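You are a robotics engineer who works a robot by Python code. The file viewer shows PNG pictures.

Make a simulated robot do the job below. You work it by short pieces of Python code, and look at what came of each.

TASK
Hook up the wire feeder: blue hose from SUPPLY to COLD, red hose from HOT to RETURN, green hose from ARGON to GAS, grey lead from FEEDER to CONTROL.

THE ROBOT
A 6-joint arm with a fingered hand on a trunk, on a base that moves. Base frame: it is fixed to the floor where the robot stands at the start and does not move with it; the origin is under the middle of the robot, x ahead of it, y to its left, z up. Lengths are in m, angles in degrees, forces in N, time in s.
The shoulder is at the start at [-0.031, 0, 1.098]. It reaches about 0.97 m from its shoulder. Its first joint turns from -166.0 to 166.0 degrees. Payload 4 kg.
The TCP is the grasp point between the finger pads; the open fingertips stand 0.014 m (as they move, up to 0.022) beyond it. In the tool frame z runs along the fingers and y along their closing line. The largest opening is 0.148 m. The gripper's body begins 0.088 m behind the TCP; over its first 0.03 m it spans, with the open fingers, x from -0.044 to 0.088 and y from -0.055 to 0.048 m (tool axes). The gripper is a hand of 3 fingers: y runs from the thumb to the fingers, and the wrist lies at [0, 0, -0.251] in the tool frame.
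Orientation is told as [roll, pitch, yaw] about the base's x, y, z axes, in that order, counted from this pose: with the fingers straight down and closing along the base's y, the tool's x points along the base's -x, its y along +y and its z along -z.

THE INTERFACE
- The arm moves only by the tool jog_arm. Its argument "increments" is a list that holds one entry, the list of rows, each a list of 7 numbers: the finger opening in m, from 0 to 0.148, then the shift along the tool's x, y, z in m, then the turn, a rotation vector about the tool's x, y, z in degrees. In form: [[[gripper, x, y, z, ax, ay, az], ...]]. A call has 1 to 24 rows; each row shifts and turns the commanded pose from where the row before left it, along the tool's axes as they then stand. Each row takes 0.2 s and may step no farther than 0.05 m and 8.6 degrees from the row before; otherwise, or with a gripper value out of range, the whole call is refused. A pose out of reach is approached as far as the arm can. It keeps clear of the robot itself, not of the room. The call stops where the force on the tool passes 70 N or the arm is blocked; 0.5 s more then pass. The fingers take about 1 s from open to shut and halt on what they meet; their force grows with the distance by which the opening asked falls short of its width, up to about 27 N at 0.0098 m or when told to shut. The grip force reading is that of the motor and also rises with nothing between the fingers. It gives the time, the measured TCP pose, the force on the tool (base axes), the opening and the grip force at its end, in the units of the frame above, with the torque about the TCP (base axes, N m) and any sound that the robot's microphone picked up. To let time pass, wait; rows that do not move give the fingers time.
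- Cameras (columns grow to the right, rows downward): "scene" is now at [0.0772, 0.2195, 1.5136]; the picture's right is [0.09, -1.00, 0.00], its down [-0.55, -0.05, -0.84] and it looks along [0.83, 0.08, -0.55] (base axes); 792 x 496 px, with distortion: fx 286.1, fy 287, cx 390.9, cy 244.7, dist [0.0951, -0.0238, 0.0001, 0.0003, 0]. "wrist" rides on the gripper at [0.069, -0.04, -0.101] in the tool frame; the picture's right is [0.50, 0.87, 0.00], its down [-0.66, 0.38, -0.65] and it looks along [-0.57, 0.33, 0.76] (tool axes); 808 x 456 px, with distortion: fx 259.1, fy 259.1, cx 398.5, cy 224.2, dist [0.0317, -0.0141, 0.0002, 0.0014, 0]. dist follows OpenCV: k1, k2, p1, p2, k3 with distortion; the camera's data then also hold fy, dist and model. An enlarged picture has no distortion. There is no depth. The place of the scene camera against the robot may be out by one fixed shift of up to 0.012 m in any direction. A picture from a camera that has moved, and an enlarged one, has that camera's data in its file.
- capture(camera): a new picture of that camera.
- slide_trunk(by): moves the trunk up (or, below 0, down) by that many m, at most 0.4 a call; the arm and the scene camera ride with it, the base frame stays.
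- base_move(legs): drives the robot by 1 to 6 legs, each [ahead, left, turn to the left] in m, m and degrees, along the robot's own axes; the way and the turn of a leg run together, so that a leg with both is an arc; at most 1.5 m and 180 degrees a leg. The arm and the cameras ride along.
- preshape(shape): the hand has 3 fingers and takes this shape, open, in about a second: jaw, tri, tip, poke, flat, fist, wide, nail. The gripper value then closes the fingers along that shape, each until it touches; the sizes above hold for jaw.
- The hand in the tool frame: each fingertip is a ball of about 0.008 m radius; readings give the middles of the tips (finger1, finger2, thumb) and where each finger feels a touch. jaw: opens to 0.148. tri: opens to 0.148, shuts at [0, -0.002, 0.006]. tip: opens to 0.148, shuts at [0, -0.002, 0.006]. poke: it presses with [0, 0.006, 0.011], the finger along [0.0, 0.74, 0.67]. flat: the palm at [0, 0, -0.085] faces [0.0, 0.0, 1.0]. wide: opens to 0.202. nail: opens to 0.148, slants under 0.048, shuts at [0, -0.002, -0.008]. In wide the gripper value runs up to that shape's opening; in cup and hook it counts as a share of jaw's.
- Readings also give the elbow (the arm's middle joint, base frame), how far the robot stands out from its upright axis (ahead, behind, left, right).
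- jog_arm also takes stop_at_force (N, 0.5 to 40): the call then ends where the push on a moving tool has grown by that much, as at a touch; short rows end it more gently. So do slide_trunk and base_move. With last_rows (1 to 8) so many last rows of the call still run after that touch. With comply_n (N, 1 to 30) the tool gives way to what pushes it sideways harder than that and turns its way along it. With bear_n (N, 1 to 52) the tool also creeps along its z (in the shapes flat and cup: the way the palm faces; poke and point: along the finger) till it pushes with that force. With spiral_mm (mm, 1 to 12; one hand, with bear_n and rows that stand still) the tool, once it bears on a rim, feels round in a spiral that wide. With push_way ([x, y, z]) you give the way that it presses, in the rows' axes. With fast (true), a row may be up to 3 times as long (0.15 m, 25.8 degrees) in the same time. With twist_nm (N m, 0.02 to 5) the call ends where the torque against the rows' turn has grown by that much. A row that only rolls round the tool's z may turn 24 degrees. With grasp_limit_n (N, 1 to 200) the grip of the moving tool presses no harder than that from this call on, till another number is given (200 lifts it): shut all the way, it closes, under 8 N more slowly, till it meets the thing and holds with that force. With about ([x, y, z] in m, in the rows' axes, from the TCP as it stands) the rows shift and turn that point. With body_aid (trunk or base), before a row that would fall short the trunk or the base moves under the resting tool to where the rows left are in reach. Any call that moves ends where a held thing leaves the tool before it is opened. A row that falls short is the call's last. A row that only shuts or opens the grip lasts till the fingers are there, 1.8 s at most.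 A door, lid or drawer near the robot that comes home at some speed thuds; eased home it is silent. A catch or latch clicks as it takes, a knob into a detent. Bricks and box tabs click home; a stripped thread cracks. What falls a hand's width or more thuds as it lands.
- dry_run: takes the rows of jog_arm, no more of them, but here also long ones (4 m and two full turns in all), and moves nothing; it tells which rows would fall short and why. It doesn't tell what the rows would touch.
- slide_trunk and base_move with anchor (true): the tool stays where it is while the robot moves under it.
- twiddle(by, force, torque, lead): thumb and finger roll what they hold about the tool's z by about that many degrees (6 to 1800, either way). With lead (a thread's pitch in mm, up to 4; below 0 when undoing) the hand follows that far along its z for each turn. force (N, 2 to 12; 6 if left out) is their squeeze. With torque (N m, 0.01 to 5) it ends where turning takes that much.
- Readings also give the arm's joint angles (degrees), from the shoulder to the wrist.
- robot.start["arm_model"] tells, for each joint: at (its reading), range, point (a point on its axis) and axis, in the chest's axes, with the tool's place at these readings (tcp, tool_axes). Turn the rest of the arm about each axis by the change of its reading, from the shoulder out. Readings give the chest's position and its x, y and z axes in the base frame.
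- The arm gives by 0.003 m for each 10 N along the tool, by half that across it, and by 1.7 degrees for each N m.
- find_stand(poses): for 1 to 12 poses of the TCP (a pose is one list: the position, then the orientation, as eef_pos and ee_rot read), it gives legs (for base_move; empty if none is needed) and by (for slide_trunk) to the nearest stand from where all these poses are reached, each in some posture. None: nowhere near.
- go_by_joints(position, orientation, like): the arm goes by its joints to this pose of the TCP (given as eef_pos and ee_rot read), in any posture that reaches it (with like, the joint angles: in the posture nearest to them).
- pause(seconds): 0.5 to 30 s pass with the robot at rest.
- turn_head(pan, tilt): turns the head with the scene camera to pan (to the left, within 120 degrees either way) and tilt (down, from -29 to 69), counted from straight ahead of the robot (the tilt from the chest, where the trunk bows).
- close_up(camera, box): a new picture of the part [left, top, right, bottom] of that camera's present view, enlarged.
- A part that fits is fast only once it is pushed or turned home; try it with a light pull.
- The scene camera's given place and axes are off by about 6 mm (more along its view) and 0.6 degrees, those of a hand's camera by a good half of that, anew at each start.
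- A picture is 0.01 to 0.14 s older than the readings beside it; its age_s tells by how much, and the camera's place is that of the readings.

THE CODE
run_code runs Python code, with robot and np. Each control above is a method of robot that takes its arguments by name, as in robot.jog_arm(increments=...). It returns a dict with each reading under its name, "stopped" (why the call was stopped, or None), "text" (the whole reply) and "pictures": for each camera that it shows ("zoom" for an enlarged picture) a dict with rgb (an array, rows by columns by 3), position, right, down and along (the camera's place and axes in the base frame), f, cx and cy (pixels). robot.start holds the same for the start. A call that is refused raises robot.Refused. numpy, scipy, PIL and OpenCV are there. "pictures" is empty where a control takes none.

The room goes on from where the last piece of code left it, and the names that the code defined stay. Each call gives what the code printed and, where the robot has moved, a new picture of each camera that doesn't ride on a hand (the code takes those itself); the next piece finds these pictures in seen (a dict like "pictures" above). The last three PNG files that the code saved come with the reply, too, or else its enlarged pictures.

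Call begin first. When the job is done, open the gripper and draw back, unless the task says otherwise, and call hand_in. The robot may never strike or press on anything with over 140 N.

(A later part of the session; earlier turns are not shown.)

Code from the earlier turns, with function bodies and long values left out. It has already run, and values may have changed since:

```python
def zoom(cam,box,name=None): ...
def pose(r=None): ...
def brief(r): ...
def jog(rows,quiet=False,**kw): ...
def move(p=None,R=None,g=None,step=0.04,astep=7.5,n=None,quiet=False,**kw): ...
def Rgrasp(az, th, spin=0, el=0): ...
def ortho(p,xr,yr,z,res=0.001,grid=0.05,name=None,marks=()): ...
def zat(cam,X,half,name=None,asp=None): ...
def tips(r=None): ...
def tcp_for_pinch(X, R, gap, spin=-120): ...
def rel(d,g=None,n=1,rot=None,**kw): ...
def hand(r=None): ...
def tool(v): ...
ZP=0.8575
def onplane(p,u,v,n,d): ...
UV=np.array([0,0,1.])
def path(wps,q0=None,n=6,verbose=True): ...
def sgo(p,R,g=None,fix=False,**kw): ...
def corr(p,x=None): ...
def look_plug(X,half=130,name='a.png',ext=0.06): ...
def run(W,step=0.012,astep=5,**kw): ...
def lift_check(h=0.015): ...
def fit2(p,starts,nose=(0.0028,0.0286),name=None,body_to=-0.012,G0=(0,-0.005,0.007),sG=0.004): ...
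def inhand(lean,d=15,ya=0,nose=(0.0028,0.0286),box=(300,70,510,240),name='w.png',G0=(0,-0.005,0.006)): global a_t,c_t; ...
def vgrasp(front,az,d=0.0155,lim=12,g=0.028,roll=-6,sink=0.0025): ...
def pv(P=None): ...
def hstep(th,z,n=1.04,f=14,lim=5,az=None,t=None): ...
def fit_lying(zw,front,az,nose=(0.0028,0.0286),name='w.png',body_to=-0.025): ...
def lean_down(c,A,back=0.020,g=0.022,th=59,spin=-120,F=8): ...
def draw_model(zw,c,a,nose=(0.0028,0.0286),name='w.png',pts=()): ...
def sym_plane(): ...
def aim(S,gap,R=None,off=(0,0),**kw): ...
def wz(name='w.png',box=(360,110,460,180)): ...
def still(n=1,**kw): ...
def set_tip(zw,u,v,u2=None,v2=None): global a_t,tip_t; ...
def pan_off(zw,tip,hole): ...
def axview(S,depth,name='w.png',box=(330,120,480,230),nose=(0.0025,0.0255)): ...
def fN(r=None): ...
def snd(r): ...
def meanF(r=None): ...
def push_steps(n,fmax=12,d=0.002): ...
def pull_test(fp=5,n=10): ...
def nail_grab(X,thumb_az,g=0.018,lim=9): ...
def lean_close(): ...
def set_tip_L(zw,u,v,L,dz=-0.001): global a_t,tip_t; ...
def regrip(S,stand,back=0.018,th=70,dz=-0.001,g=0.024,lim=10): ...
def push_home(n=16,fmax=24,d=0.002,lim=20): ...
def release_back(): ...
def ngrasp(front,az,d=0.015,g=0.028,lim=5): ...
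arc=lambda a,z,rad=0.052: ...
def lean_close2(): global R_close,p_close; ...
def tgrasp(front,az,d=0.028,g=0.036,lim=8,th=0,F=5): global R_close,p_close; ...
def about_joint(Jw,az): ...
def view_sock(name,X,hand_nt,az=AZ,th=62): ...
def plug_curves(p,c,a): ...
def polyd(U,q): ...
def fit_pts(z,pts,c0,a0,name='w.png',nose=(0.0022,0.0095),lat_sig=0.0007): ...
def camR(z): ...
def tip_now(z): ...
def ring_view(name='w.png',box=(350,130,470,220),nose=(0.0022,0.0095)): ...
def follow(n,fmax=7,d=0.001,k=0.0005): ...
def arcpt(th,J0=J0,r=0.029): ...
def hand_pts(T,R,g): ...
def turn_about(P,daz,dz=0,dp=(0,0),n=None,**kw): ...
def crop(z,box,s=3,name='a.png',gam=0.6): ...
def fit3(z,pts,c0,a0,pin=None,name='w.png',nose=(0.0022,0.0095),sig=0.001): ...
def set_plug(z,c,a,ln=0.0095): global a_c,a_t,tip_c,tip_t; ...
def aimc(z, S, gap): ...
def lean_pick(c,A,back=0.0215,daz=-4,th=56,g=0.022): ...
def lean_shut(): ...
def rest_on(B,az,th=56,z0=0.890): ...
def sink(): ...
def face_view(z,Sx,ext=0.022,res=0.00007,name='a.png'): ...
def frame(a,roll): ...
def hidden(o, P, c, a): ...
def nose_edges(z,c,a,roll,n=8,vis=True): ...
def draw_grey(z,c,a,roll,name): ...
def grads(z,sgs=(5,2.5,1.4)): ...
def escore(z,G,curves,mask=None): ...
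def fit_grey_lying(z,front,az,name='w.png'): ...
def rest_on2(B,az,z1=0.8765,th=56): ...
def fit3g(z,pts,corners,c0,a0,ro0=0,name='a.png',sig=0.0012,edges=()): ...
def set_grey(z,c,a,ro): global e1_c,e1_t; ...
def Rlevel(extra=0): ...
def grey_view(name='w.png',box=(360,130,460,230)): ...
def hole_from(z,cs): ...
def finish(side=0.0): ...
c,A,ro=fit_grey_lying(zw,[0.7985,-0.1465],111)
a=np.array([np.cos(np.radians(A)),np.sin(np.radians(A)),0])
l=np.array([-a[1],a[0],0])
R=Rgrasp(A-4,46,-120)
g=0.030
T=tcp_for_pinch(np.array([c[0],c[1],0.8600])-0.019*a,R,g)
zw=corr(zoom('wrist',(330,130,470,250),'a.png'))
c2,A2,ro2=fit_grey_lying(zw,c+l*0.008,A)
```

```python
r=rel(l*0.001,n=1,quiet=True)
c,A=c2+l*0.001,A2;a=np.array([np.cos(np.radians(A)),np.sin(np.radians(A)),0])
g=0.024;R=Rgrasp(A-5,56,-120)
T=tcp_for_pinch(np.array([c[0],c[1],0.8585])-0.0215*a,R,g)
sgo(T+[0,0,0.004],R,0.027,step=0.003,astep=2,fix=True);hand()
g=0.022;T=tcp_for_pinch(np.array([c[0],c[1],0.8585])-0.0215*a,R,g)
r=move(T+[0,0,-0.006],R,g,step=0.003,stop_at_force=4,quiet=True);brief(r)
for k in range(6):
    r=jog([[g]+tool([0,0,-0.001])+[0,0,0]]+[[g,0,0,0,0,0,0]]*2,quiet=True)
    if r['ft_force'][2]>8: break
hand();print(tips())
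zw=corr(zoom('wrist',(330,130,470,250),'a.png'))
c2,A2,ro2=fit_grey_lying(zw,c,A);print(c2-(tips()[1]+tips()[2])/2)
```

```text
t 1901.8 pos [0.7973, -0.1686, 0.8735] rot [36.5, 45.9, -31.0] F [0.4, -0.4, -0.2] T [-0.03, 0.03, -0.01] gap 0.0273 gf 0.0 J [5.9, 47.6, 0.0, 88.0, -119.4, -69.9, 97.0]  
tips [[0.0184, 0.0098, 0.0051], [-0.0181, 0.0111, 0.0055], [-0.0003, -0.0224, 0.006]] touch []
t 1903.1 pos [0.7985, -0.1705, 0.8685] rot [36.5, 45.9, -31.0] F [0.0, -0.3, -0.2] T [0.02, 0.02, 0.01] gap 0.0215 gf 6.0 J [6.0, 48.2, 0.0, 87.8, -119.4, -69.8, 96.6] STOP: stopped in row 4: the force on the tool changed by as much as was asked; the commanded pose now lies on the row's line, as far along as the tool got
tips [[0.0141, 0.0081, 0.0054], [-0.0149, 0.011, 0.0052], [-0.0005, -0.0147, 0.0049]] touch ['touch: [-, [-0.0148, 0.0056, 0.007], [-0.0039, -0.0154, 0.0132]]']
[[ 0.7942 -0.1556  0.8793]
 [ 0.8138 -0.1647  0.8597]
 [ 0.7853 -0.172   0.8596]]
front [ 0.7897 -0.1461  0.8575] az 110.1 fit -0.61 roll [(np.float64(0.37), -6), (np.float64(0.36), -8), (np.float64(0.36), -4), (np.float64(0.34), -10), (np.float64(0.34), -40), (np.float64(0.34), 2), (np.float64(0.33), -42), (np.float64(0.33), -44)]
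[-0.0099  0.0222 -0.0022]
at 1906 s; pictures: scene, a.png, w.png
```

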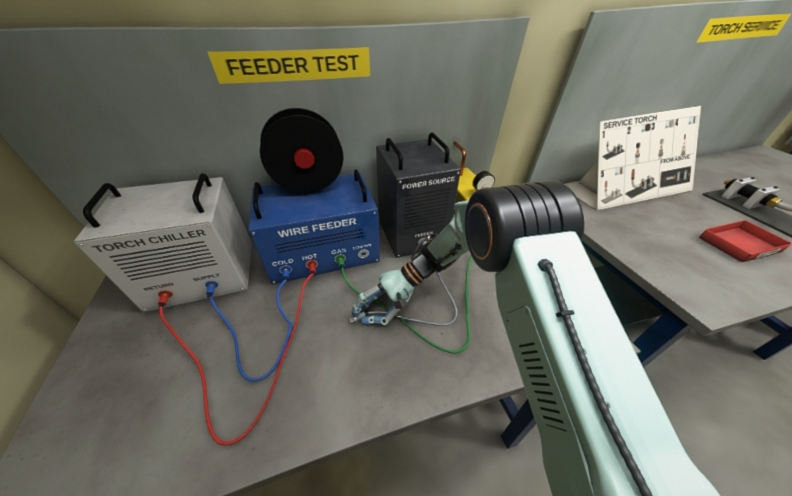

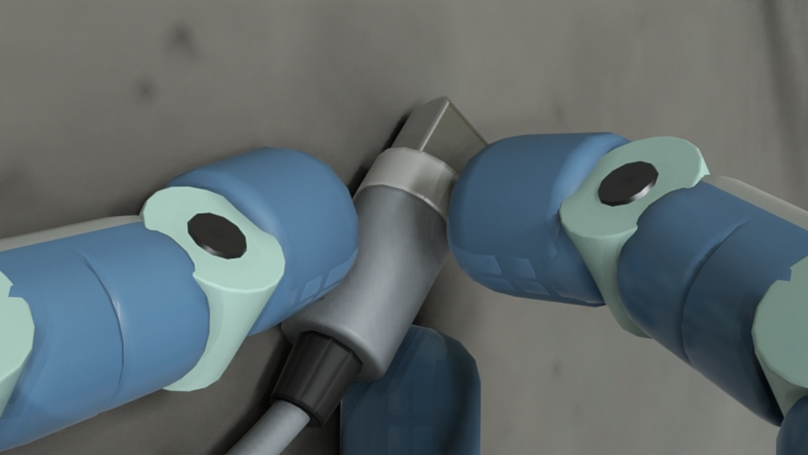

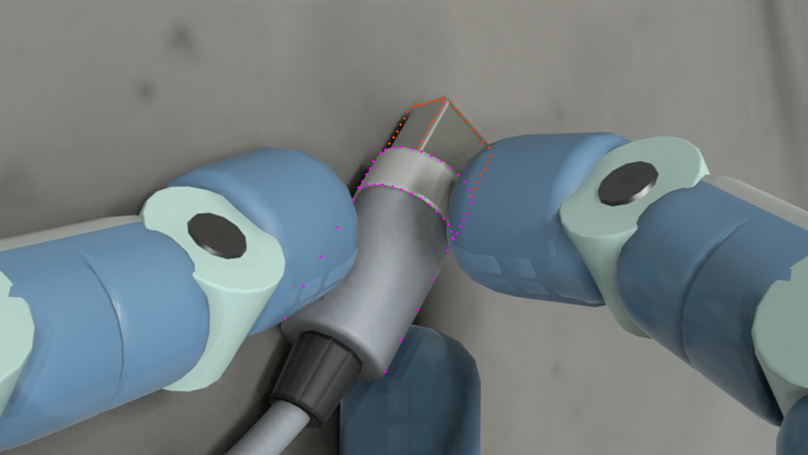

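```python
lean_shut();zw=corr(zoom('wrist',(300,70,510,240),'w.png'))
```

```text
[[ 0.7972 -0.1621  0.8725]
 [ 0.8131 -0.1641  0.8594]
 [ 0.7875 -0.1734  0.8584]]
t 1910.1 pos [0.7983, -0.1705, 0.8784] rot [36.5, 45.9, -30.7] F [0.1, -0.1, -0.8] T [-0.01, 0.01, -0.01] gap 0.0144 gf 2.7 J [6.0, 47.3, 0.0, 87.8, -119.9, -70.5, 97.3]  
tips [[0.0087, 0.0052, 0.0033], [-0.0128, 0.0094, 0.0056], [0.0003, -0.0155, 0.0055]] touch ['touch: [-, [-0.0097, 0.0044, 0.006], [-0.0032, -0.0111, 0.0061]]']
[[ 0.7965 -0.1623  0.885 ]
 [ 0.8122 -0.1661  0.87  ]
 [ 0.785  -0.1733  0.8691]]
at 1910 s; pictures: scene, w.png
```

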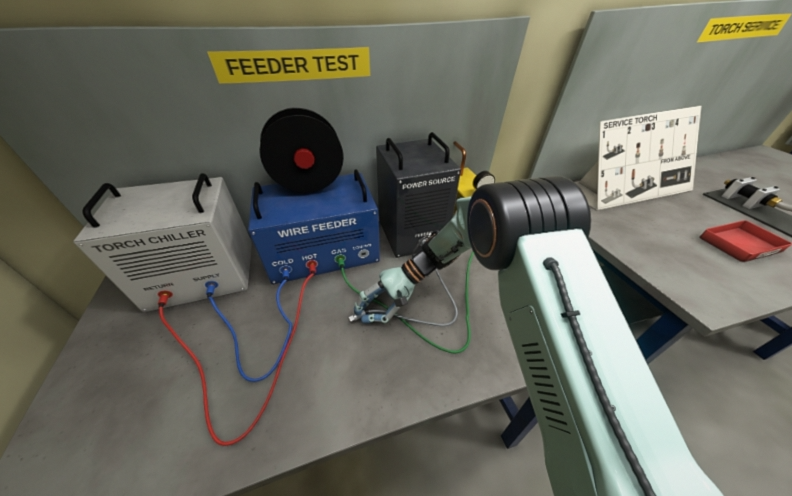

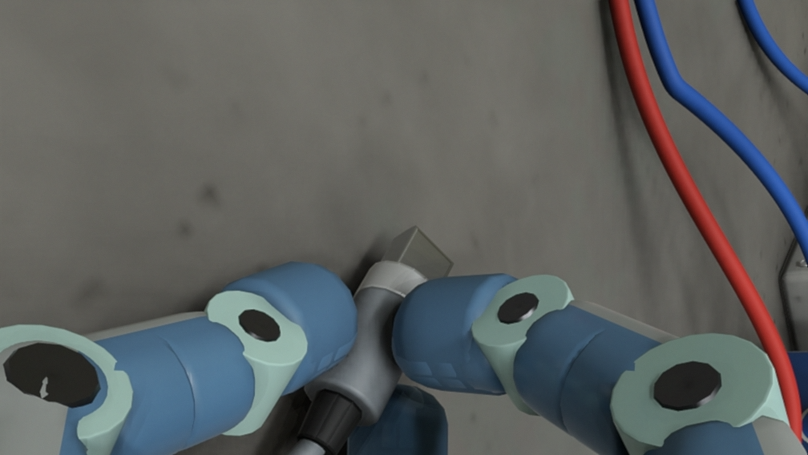

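```python
sgo([0.805,-0.185,0.889],Rgrasp(80,56,-120),step=0.006,astep=3)
sgo([0.812,-0.215,0.890],Rgrasp(48,56,-120),step=0.006,astep=3,fix=True);hand();print(tips())
pw=corr(zoom('wrist',(200,30,560,330),'w.png'))
ortho(pw,(0.74,0.90),(-0.30,-0.14),0.8525,0.00022,0.01,'a.png',marks=tips())
```

```text
t 1912.0 pos [0.8037, -0.1839, 0.8871] rot [36.5, 46.0, -53.9] F [-0.1, -0.2, 0.1] T [0.02, 0.0, -0.01] gap 0.0144 gf 3.3 J [8.0, 39.1, 0.0, 105.9, -98.7, -57.4, 91.5]  
t 1914.5 pos [0.8128, -0.2154, 0.8895] rot [36.6, 45.9, -86.3] F [-0.4, 0.7, -0.8] T [-0.01, -0.02, 0.0] gap 0.0144 gf 2.8 J [5.3, 31.9, 0.0, 125.4, -54.9, -47.8, 74.1]  
tips [[0.0087, 0.0052, 0.0033], [-0.013, 0.0107, 0.006], [-0.0006, -0.0152, 0.0043]] touch ['touch: [-, [-0.0106, 0.0043, 0.0059], [-0.0024, -0.0093, 0.0062]]']
[[ 0.8186 -0.2093  0.8961]
 [ 0.8256 -0.2248  0.8813]
 [ 0.8026 -0.2075  0.8804]]
at 1915 s; pictures: scene, w.png, a.png
```

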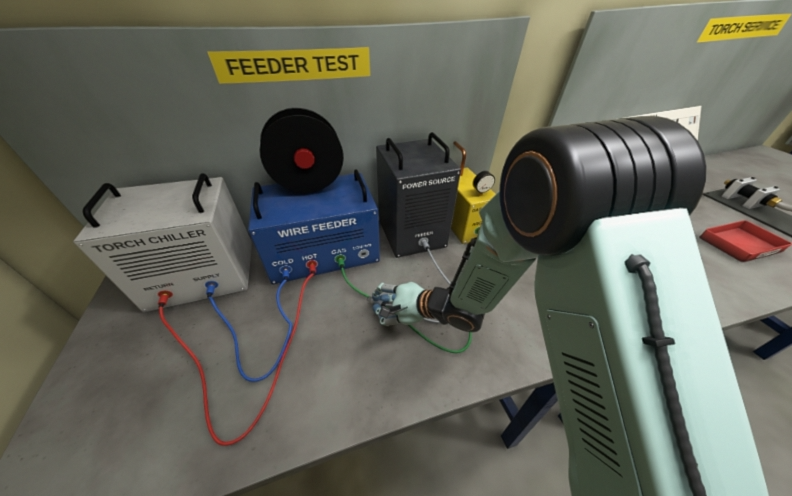

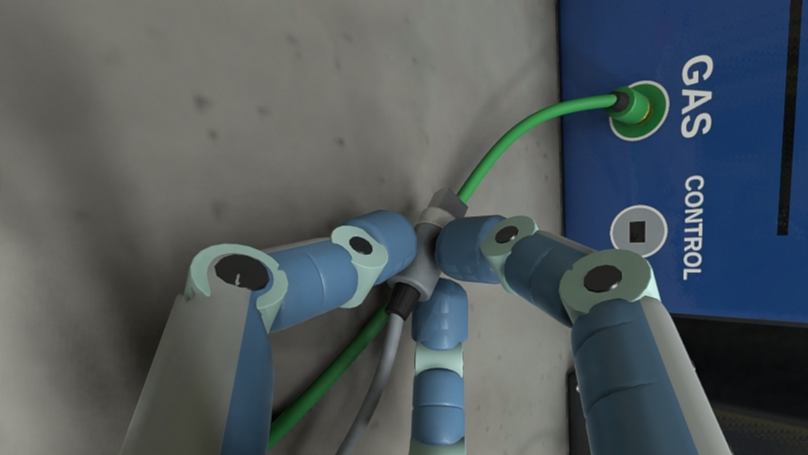

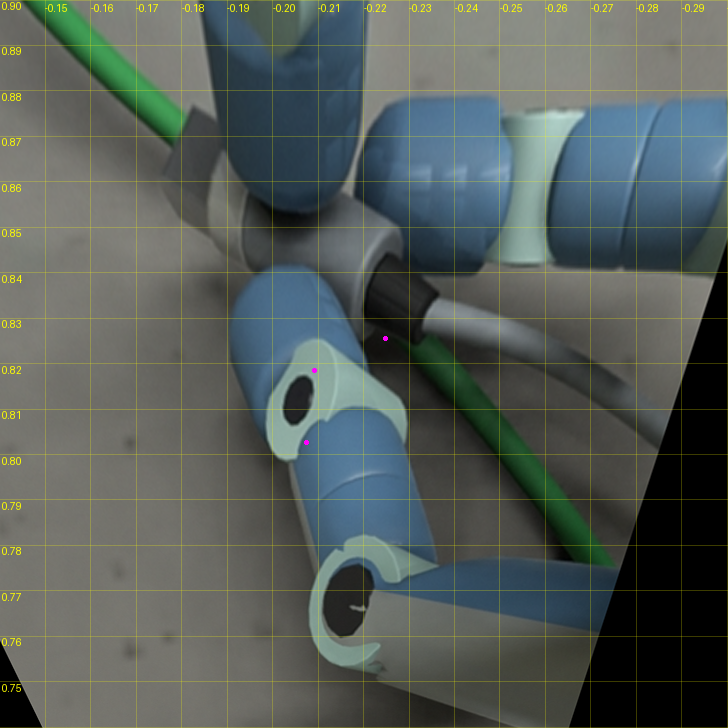

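```python
z=rest_on2([0.8055,-0.2472],39,z1=0.8755)
```

```text
t 1916.8 pos [0.8053, -0.2465, 0.8808] rot [36.8, 45.9, -94.8] F [0.0, 0.6, -0.6] T [0.03, 0.0, 0.02] gap 0.0142 gf 2.1 J [6.5, 31.9, 0.0, 130.5, -43.5, -50.2, 68.0]  
[0.8833 0.8696 0.867 ] [ 0.   0.5 -0.3] 0.0142 3.3
[0.8814 0.8677 0.8651] [-0.2 -0.  -0.2] 0.0142 3.2
[0.8799 0.8662 0.8636] [-0.1  0.1 -0.1] 0.0142 2.9
[0.8807 0.867  0.8644] [ 0.1 -0.1 -0.2] 0.0142 2.9
[0.8795 0.8658 0.8632] [-0.2 -0.  -0.4] 0.0142 3.0
[0.8779 0.8642 0.8616] [-0.1 -0.  -0.3] 0.0142 3.1
[0.8779 0.8642 0.8616] [-0.2 -0.2 -0.2] 0.0142 3.1
[0.8764 0.8627 0.8601] [-0.2  0.1  0.2] 0.0141 2.5
[0.8767 0.863  0.8604] [ 0.1 -0.   0.1] 0.0141 3.2
[0.8756 0.8622 0.8593] [0.1 0.2 1. ] 0.0135 2.6
tips [[0.0087, 0.0052, 0.0033], [-0.0113, 0.0107, 0.0057], [0.0, -0.0156, 0.0058]] touch ['touch: [-, [-0.0092, 0.0048, 0.006], [-0.0027, -0.0097, 0.006]]']
[[ 0.8098 -0.241   0.8756]
 [ 0.8144 -0.2564  0.8622]
 [ 0.7951 -0.2354  0.8593]]
at 1927 s; pictures: scene, w.png, a.png
```

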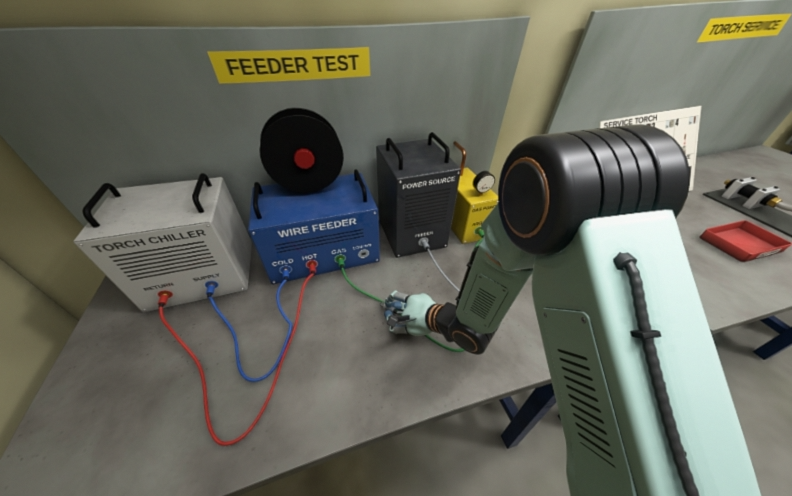

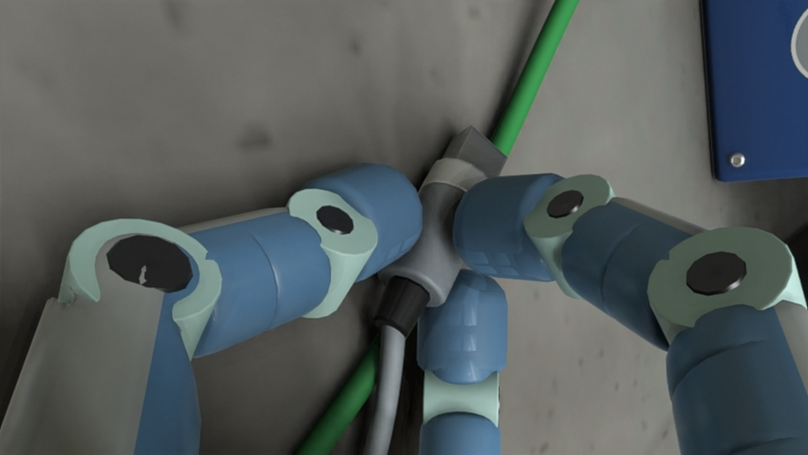

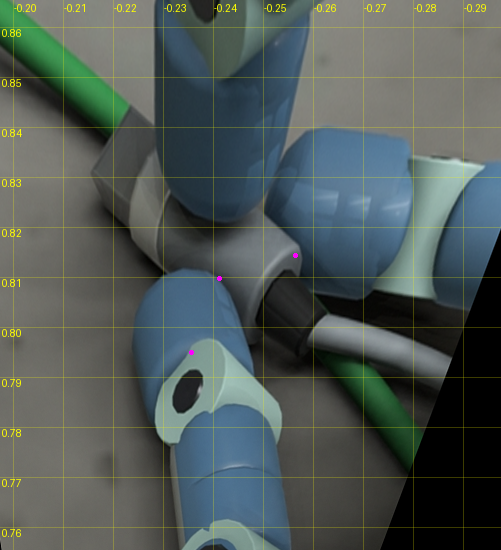

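```python
r=jog([[0.0]+tool([0,0,0.003])+[0,0,0]]*3);hand()
sgo([0.789,-0.266,0.8785],Rgrasp(39,56,-120),step=0.004,astep=3,fix=True);print(tips())
z=corr(zoom('wrist',(250,80,510,310),'w.png'));ortho(z,(0.73,0.86),(-0.32,-0.20),0.8525,0.0002,0.01,'a.png',marks=tips())
```

```text
t 1927.7 pos [0.8023, -0.2462, 0.879] rot [36.8, 45.9, -94.8] F [-0.2, -0.2, -0.3] T [0.03, 0.01, 0.0] gap 0.0135 gf 3.0 J [6.4, 32.4, 0.0, 130.7, -43.0, -50.6, 67.4]  
tips [[0.0087, 0.0052, 0.0033], [-0.0123, 0.0104, 0.0055], [0.0, -0.0156, 0.0058]] touch ['touch: [-, [-0.0087, 0.0052, 0.006], [-0.0032, -0.0102, 0.0065]]']
t 1929.7 pos [0.79, -0.2666, 0.8769] rot [36.8, 45.9, -95.4] F [-0.2, 0.1, 0.2] T [-0.01, 0.02, -0.01] gap 0.0135 gf 2.9 J [9.3, 31.9, 0.0, 133.4, -44.5, -52.7, 66.1]  
[[ 0.7967 -0.2615  0.8835]
 [ 0.8006 -0.2775  0.8693]
 [ 0.782  -0.2558  0.8672]]
at 1930 s; pictures: scene, w.png, a.png
```

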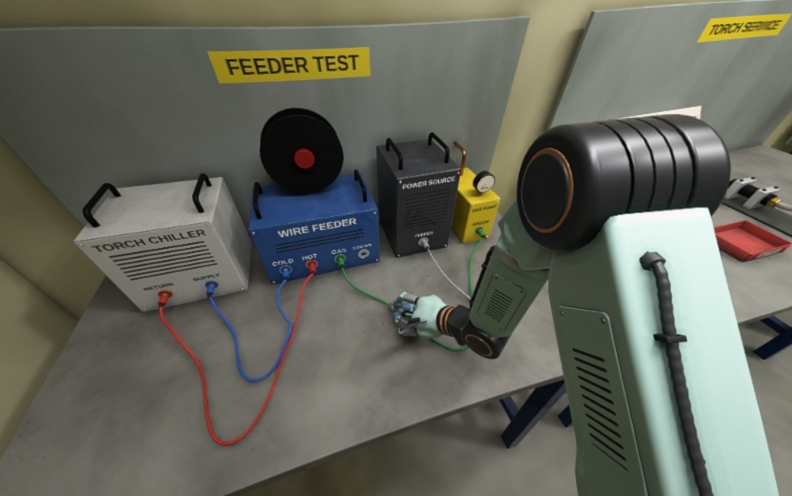

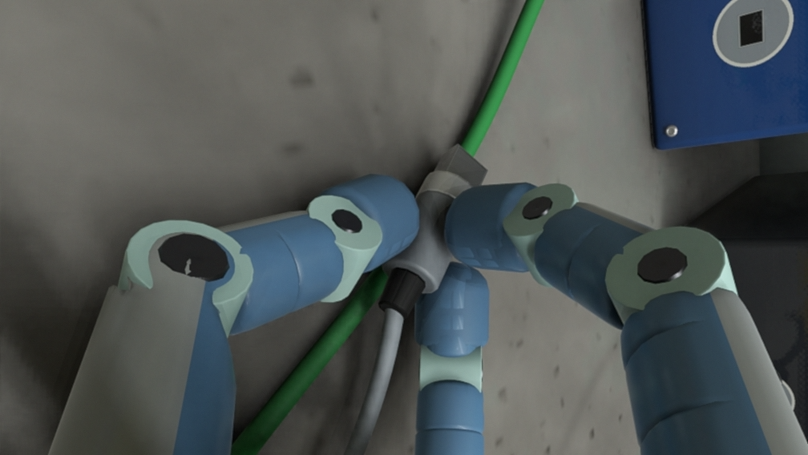

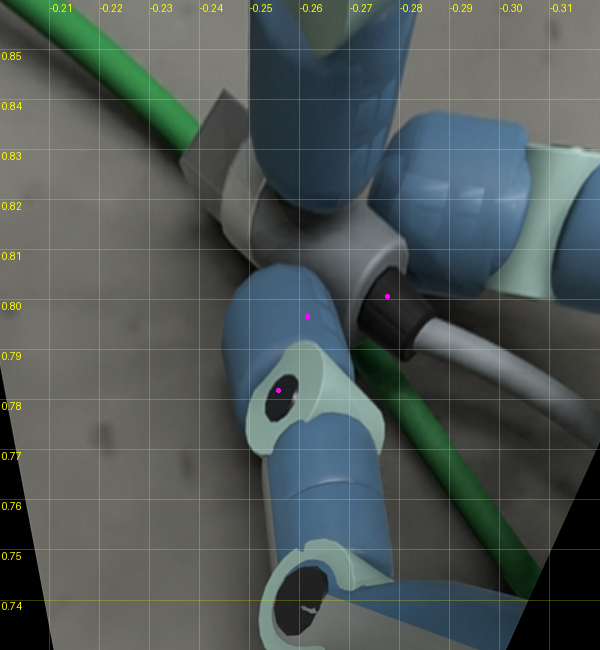

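```python
a=np.array([np.cos(np.radians(39)),np.sin(np.radians(39)),0]);l=np.array([-a[1],a[0],0])
print('plug rear',onplane(z,411,276,UV,0.8675),'ring',onplane(z,447,190,UV,0.8675))
r=jog([[0.0]+tool(-l*0.0024)+[0,0,0]]*2+[[0.0,0,0,0,0,0,0]]*2,quiet=True)
for k in range(10):
    r=jog([[0.0]+tool([0,0,-0.0008])+[0,0,0]]+[[0.0,0,0,0,0,0,0]]*3,quiet=True)
    print(np.round(tips()[:,2],4),meanF(),r['finger_gap'],r['gripper_force'])
    if meanF()[2]>1.8: break
hand();print(tips())
z=corr(zoom('wrist',(250,80,510,310),'w.png'));ortho(z,(0.73,0.86),(-0.32,-0.20),0.8525,0.0002,0.01,'a.png',marks=tips())
```

```text
plug rear [ 0.7878 -0.272   0.8675] ring [ 0.8046 -0.2506  0.8675]
[0.8862 0.872  0.8699] [-0.1  0.2 -0.2] 0.0135 3.1
[0.8856 0.8714 0.8693] [ 0.   0.6 -0.4] 0.0135 3.0
[0.8857 0.8715 0.8694] [ 0.   0.4 -0.3] 0.0135 3.2
[0.8826 0.8684 0.8663] [-0.1 -0.  -0.2] 0.0135 3.2
[0.8816 0.8674 0.8653] [-0.  -0.  -0.1] 0.0135 2.8
[0.8807 0.8665 0.8644] [-0.   0.1 -0.3] 0.0135 2.5
[0.8805 0.8663 0.8642] [ 0.1 -0.4  0.1] 0.0135 3.1
[0.8807 0.8665 0.8644] [-0.1  0.2  0.6] 0.0135 2.9
[0.88   0.8667 0.8637] [ 0.  -0.2  1.8] 0.0135 3.2
[0.8791 0.8661 0.864 ] [1.  0.2 2.6] 0.0147 4.9
tips [[0.0087, 0.0052, 0.0033], [-0.0117, 0.0107, 0.0045], [-0.0001, -0.0141, 0.0046]] touch ['touch: [[0.0056, 0.0028, 0.0096], [-0.0086, 0.0049, 0.0047], [-0.0029, -0.0095, 0.0057]]']
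[[ 0.7978 -0.266   0.8791]
 [ 0.8015 -0.2823  0.8661]
 [ 0.7835 -0.2617  0.864 ]]
at 1940 s; pictures: scene, w.png, a.png
```

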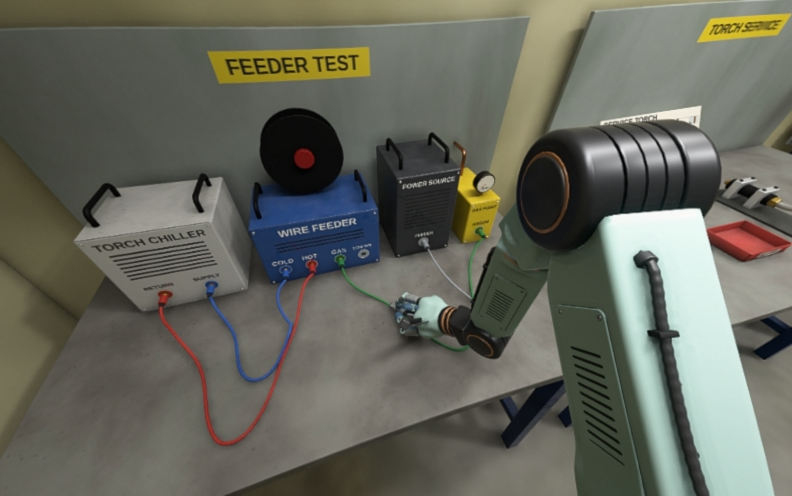

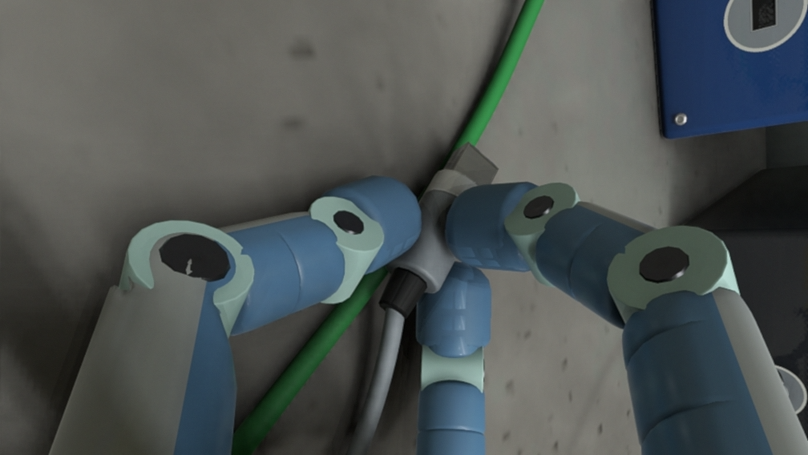

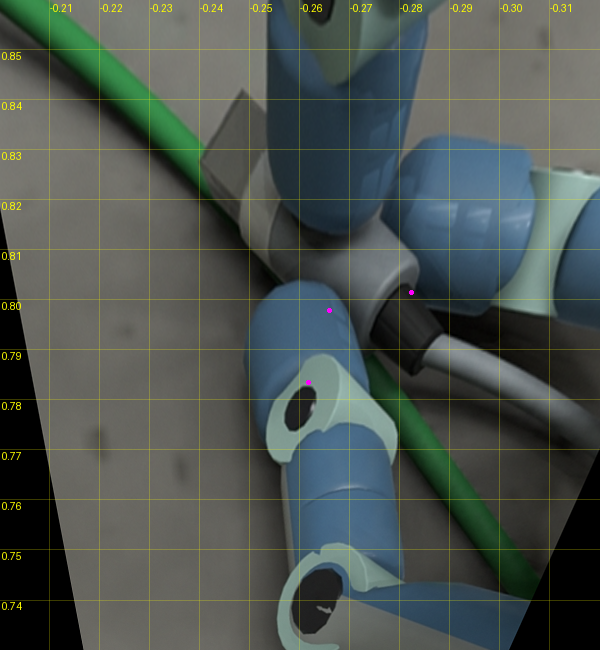

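```python
z=sink()
```

```text
[1.  1.1 5.8]
tips [[0.0134, 0.008, 0.0053], [-0.0125, 0.0117, 0.0053], [0.0004, -0.0149, 0.005]] touch ['touch: [[0.0085, 0.0065, 0.0103], -, [-0.0049, -0.0154, 0.0146]]']
[[ 0.8022 -0.2624  0.8785]
 [ 0.8033 -0.2822  0.8615]
 [ 0.7838 -0.26    0.8598]]
at 1943 s; pictures: scene, w.png
```

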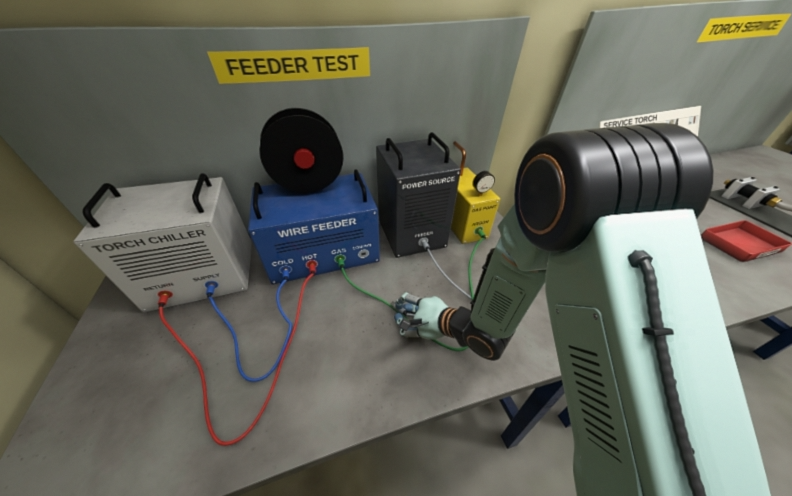

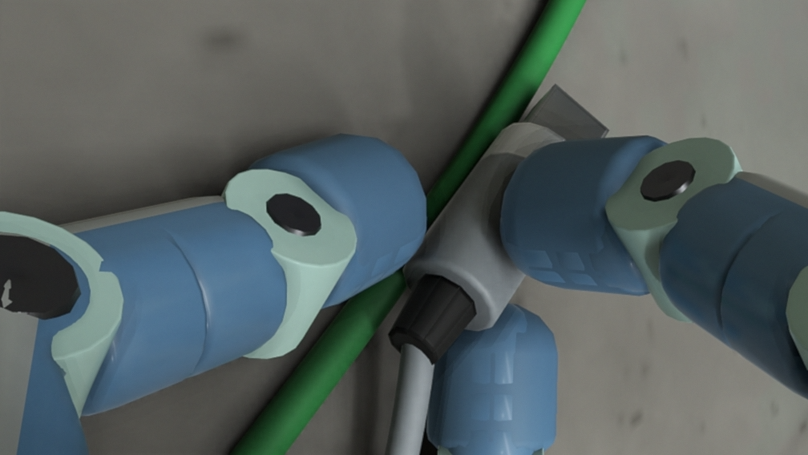

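```python
crop(z,(380,70,630,380),name='b.png')
```

```text
at 1943 s; pictures: b.png
```

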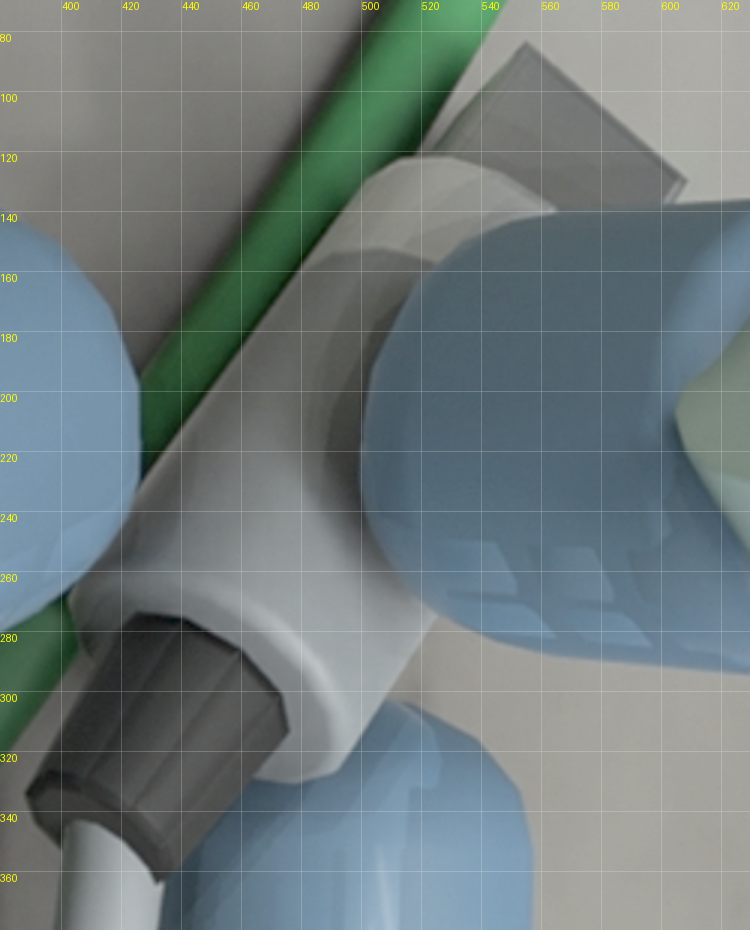

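```python
pts=dict(front=[(502,129),(513,122),(530,122),(548,128),(564,138)],ring=[(482,158),(492,153.5),(507,152),(524,157)],
 body=[(430,226),(450,199),(470,173),(524,276),(510,297),(496,318)],rear=[(402,271),(404,280),(409,288),(467,329),(478,330.5),(491,326)])
cen=tips().mean(0);a0=np.array([np.cos(np.radians(35)),np.sin(np.radians(35)),0]);
c1,a1,ro=fit3g(z,pts,{(1,1):(555,83),(-1,1):(609,129)},cen+a0*0.02,a0,ro0=-20,edges=[((1,1),(526,117))],sig=0.003)
print(c1,np.degrees(np.arctan2(a1[1],a1[0])));print([np.round(np.array([(t-c1)@frame(a1,0)[0],(t-c1)@frame(a1,0)[1]]),4) for t in tips()])
```

```text
rms px 1.0 axis [ 0.8757  0.4829 -0.0049] roll -29.1 +- 2.4 whL [0.0059 0.0039 0.0109] dist [0.0151 0.0136 0.0166] along [-0.0138 -0.0247 -0.0269]
[ 0.815  -0.2567  0.8638] 36.97435846735541
[array([0.0032, 0.0147]), array([-0.0133, -0.0024]), array([ 0.0161, -0.0041])]
at 1943 s; pictures: a.png
```

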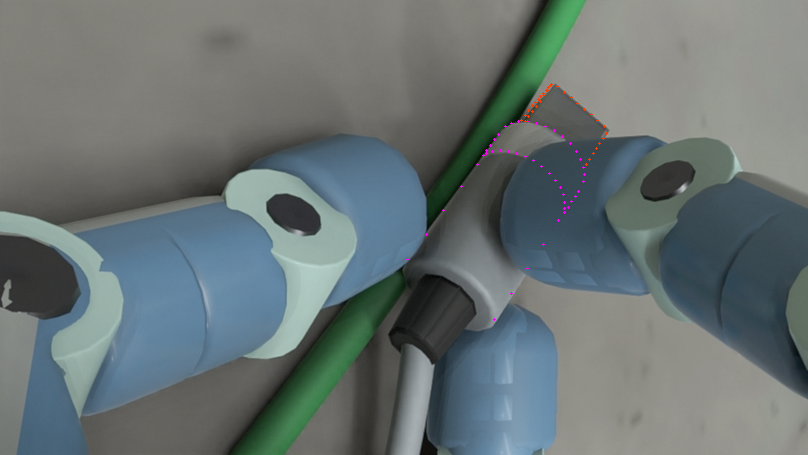

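```python
r=jog([[0.0]+tool([0,0,-0.0005])+[0,0,0]]*2+[[0.0,0,0,0,0,0,0]]*3,grasp_limit_n=8);hand();print(tips())
r=jog([[0.0]+tool([0,0,0.003])+[0,0,0]]*4);hand();print(tips())
z=corr(zoom('wrist',(340,140,460,260),'a.png'))
r=still(4,grasp_limit_n=13);hand()
z=corr(zoom('wrist',(340,140,460,260),'w.png'))
```

```text
t 1946.1 pos [0.791, -0.2715, 0.867] rot [36.9, 46.2, -95.2] F [-1.4, 2.0, 6.3] T [0.07, 0.03, 0.01] gap 0.0097 gf 7.6 J [10.1, 34.0, 0.0, 132.5, -44.9, -54.0, 65.4]  
tips [[0.0123, 0.0066, 0.0058], [-0.0109, 0.0079, 0.0059], [0.0002, -0.0122, 0.0055]] touch ['touch: [[0.0071, 0.0048, 0.008], [-0.0055, 0.0059, 0.0052], [-0.002, -0.0081, 0.0078]]']
[[ 0.8005 -0.2633  0.8754]
 [ 0.8001 -0.2799  0.8592]
 [ 0.7854 -0.2624  0.859 ]]
t 1947.3 pos [0.7909, -0.2708, 0.8772] rot [36.6, 46.0, -95.6] F [-0.1, 0.8, 0.0] T [-0.01, 0.0, 0.02] gap 0.0103 gf 6.0 J [10.1, 32.2, 0.0, 132.9, -45.5, -52.7, 66.5]  
tips [[0.011, 0.0065, 0.0062], [-0.0127, 0.0079, 0.006], [0.0002, -0.0122, 0.0055]] touch ['touch: [[0.0063, 0.004, 0.0078], [-0.0065, 0.005, 0.0065], [-0.0012, -0.0074, 0.0049]]']
[[ 0.8006 -0.2633  0.8843]
 [ 0.7999 -0.2805  0.868 ]
 [ 0.7853 -0.2617  0.8692]]
t 1948.2 pos [0.7908, -0.2708, 0.8771] rot [36.7, 46.0, -95.5] F [0.3, 0.0, -0.9] T [0.0, -0.02, 0.0] gap 0.0102 gf 8.9 J [10.1, 32.2, 0.0, 132.9, -45.5, -52.7, 66.5]  
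tips [[0.011, 0.0065, 0.0062], [-0.0127, 0.0079, 0.006], [-0.0001, -0.0124, 0.0053]] touch ['touch: [[0.0058, 0.0034, 0.0078], [-0.0074, 0.0045, 0.0058], [0.0, -0.006, 0.006]]']
at 1948 s; pictures: scene, a.png, w.png
```

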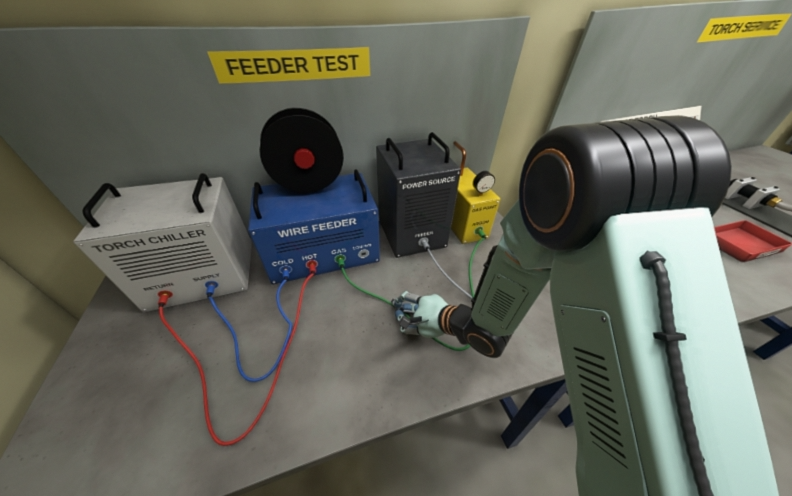

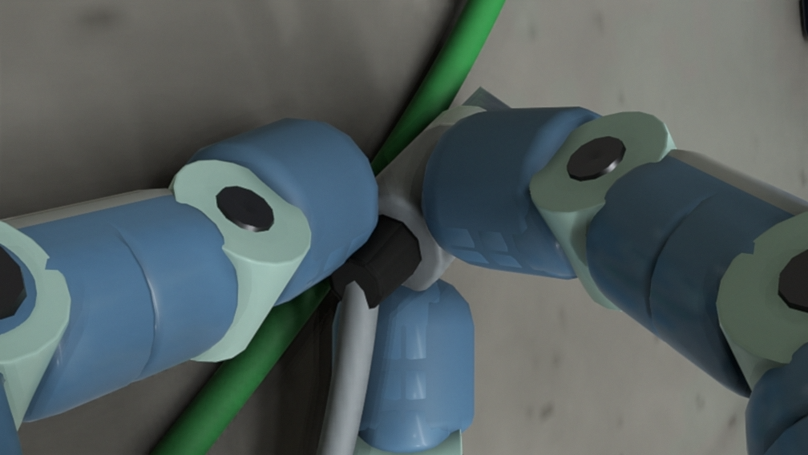

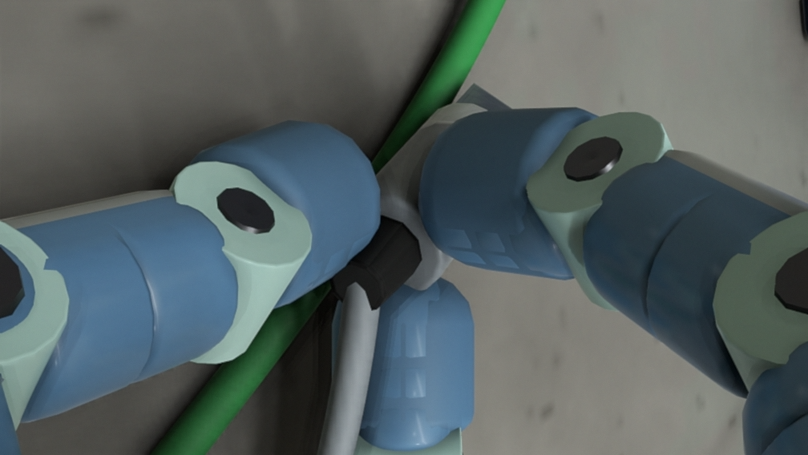

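```python
r=still(1,grasp_limit_n=8,quiet=True)
sgo([0.82,-0.285,0.884],Rgrasp(38,54,-120),step=0.006,astep=3)
sgo([0.858,-0.305,0.882],Rgrasp(36,52,-120),step=0.006,astep=3);hand()
p,R=pose()
r=move([p[0],p[1],0.868],R,step=0.002,stop_at_force=2.5);print(tips())
z=corr(zoom('wrist',(300,100,500,280),'a.png'))
r=jog([[0.016,0,0,0,0,0,0]]*2+[[0.022,0,0,0,0,0,0]]*2+[[0.028,0,0,0,0,0,0]]*3,quiet=True);snd(r);print(tips())
zw=corr(zoom('wrist',(300,100,500,280),'w.png'))
ortho(zw,(0.81,0.92),(-0.35,-0.25),ZP,0.0002,0.01,'b.png',marks=tips())
```

```text
t 1950.6 pos [0.8199, -0.286, 0.8834] rot [34.6, 44.2, -97.2] F [1.5, -0.1, -0.2] T [0.01, -0.01, -0.01] gap 0.0101 gf 5.5 J [11.3, 31.3, 0.0, 127.3, -51.0, -46.5, 73.2]  
t 1952.6 pos [0.8608, -0.3037, 0.8831] rot [32.5, 43.2, -100.9] F [0.4, 0.3, 0.3] T [0.01, -0.01, 0.02] gap 0.0101 gf 5.9 J [12.3, 32.8, 0.0, 120.1, -55.5, -41.2, 80.9]  
tips [[0.011, 0.0065, 0.0062], [-0.0127, 0.0079, 0.006], [0.0003, -0.0125, 0.006]] touch ['touch: [[0.0066, 0.0038, 0.0073], [-0.0073, 0.005, 0.0068], [0.0, -0.0077, 0.0055]]']
t 1954.8 pos [0.8604, -0.3021, 0.8702] rot [32.6, 43.5, -100.9] F [0.3, 0.2, 1.6] T [-0.01, -0.04, 0.0] gap 0.0095 gf 6.8 J [12.2, 34.7, 0.0, 119.8, -53.9, -42.2, 78.8] STOP: stopped in row 8: the force on the tool changed by as much as was asked; the commanded pose now lies on the row's line, as far along as the tool got
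[[ 0.8696 -0.2934  0.8756]
 [ 0.8685 -0.3125  0.8609]
 [ 0.8548 -0.2925  0.8619]]
  >> ['mean force: [0.14, -0.11, 1.4]']
[[ 0.8735 -0.2915  0.885 ]
 [ 0.8695 -0.3201  0.8593]
 [ 0.847  -0.2898  0.8605]]
at 1957 s; pictures: scene, a.png, w.png, b.png
```

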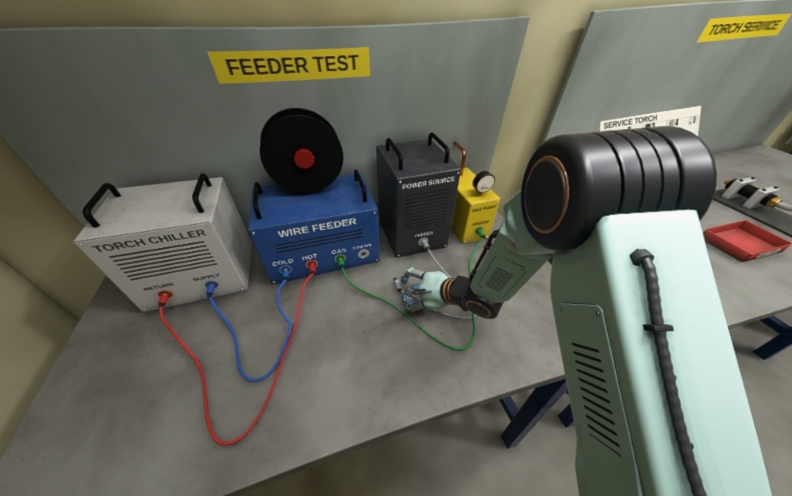

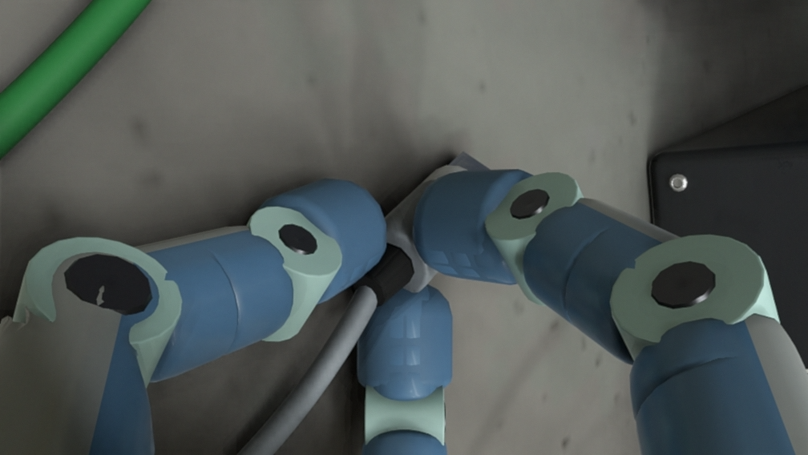

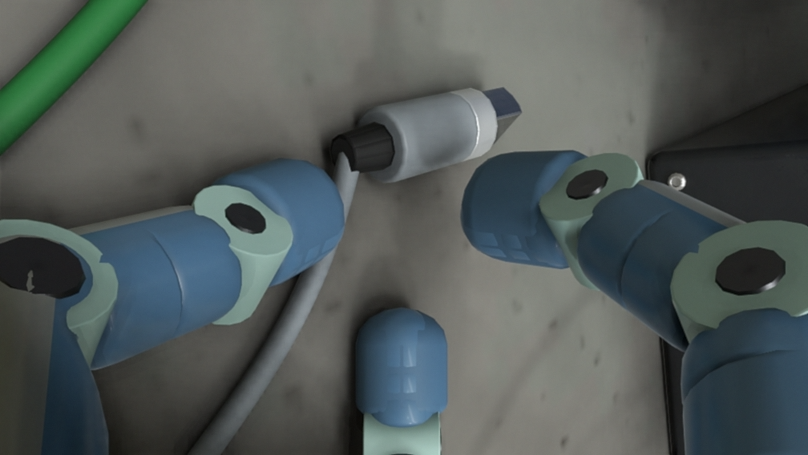

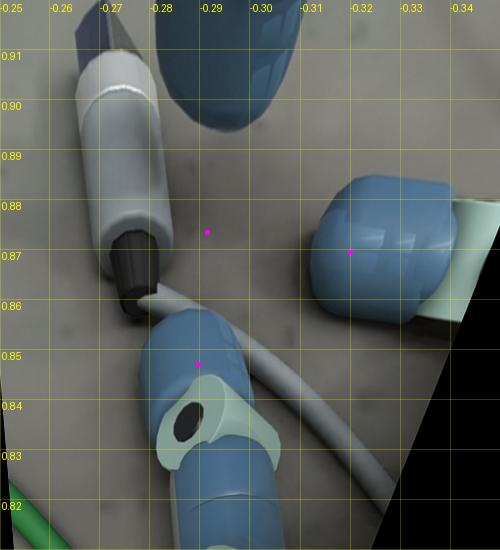

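```python
r=rel([0,0,0.025],0.03,n=5,stop_at_force=4);snd(r)
sgo([0.872,-0.272,0.90],Rgrasp(10,52,-120),0.05,step=0.008,fix=True)
zw=look_plug([0.885,-0.275],half=130,ext=0.07)
zw=corr(zat('wrist',[0.893,-0.274,ZP],65,'b.png'))
c,A,ro=fit_grey_lying(zw,[0.901,-0.273],6)
```

```text
t 1958.8 pos [0.8591, -0.3051, 0.8944] rot [32.5, 43.3, -101.0] F [-0.8, -0.4, 0.2] T [0.02, -0.01, 0.01] gap 0.0287 gf 0.1 J [12.4, 31.1, 0.0, 120.4, -57.0, -40.5, 82.7]  
t 1960.9 pos [0.8716, -0.2728, 0.9001] rot [32.2, 43.1, -127.2] F [-0.7, -0.3, 0.0] T [-0.01, 0.01, -0.01] gap 0.0486 gf 0.0 J [-3.4, 28.8, 0.0, 124.0, 0.6, -33.5, 59.5]  
front [ 0.9043 -0.2671  0.8575] az 8.2 fit -0.21 roll [(np.float64(0.08), 68), (np.float64(0.08), 66), (np.float64(0.08), 70), (np.float64(0.07), 72), (np.float64(0.07), 64), (np.float64(0.07), -22), (np.float64(0.07), -24), (np.float64(0.07), -20)]
at 1961 s; pictures: scene, a.png, b.png, w.png
```

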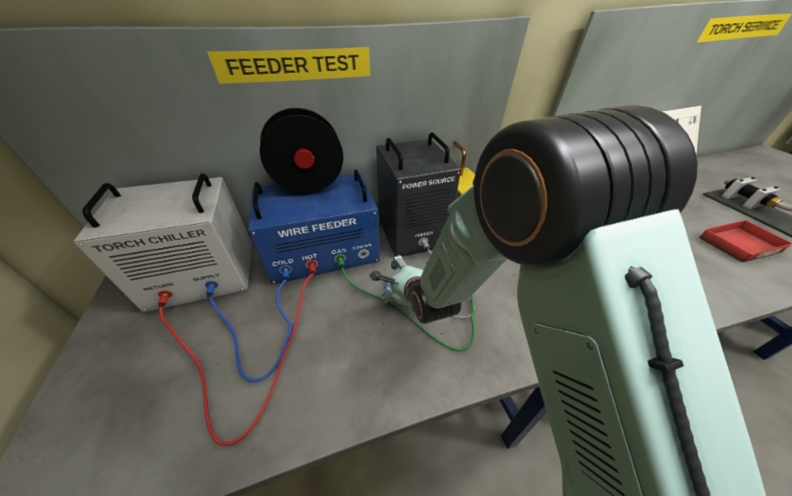

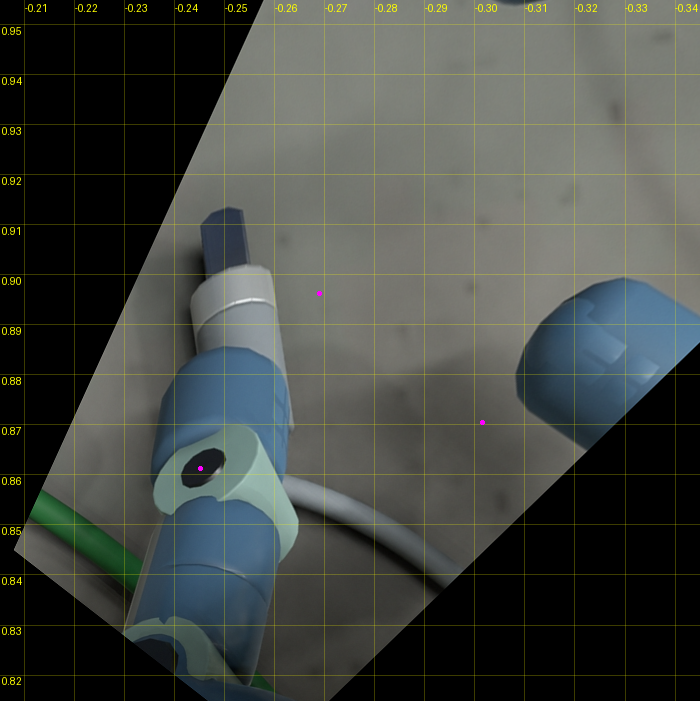

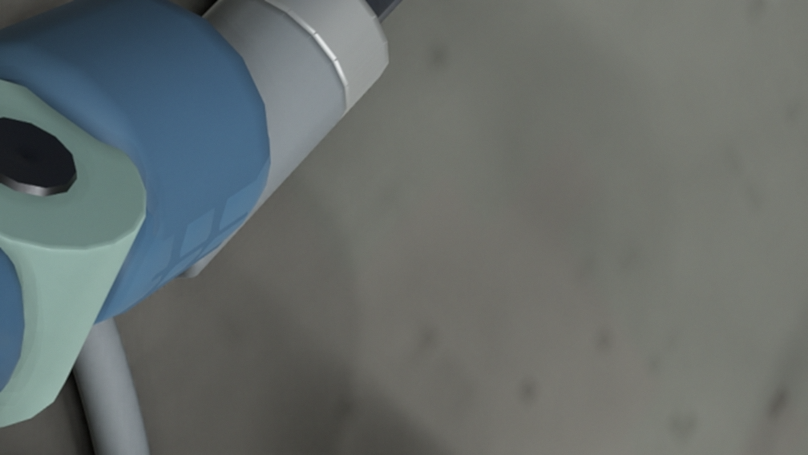

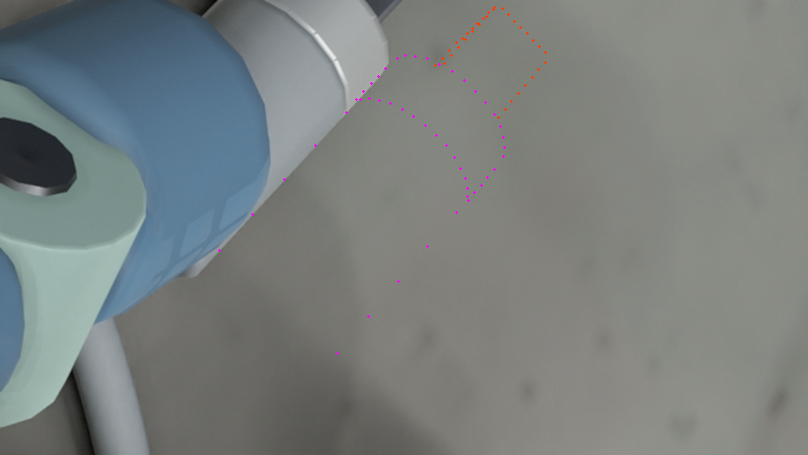

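```python
sgo([0.872,-0.245,0.895],Rgrasp(12,46,-120),0.05,step=0.008,fix=True)
zw=look_plug([0.88,-0.252],half=130,ext=0.07)
zw=corr(zat('wrist',[0.888,-0.252,ZP],70,'b.png'))
c,A,ro=fit_grey_lying(zw,[0.897,-0.251],7)
```

```text
t 1962.7 pos [0.8741, -0.2453, 0.8962] rot [27.7, 38.7, -128.4] F [0.7, 0.5, 0.0] T [-0.01, -0.01, 0.01] gap 0.0486 gf 0.0 J [-6.4, 28.5, 0.0, 119.8, 4.3, -23.4, 56.1]  
front [ 0.8961 -0.2512  0.8576] az 7.8 fit -0.70 roll [(np.float64(0.43), 74), (np.float64(0.43), 72), (np.float64(0.39), 70), (np.float64(0.38), 76), (np.float64(0.34), 68), (np.float64(0.32), 78), (np.float64(0.29), -44), (np.float64(0.29), 66)]
at 1963 s; pictures: scene, a.png, b.png, w.png
```

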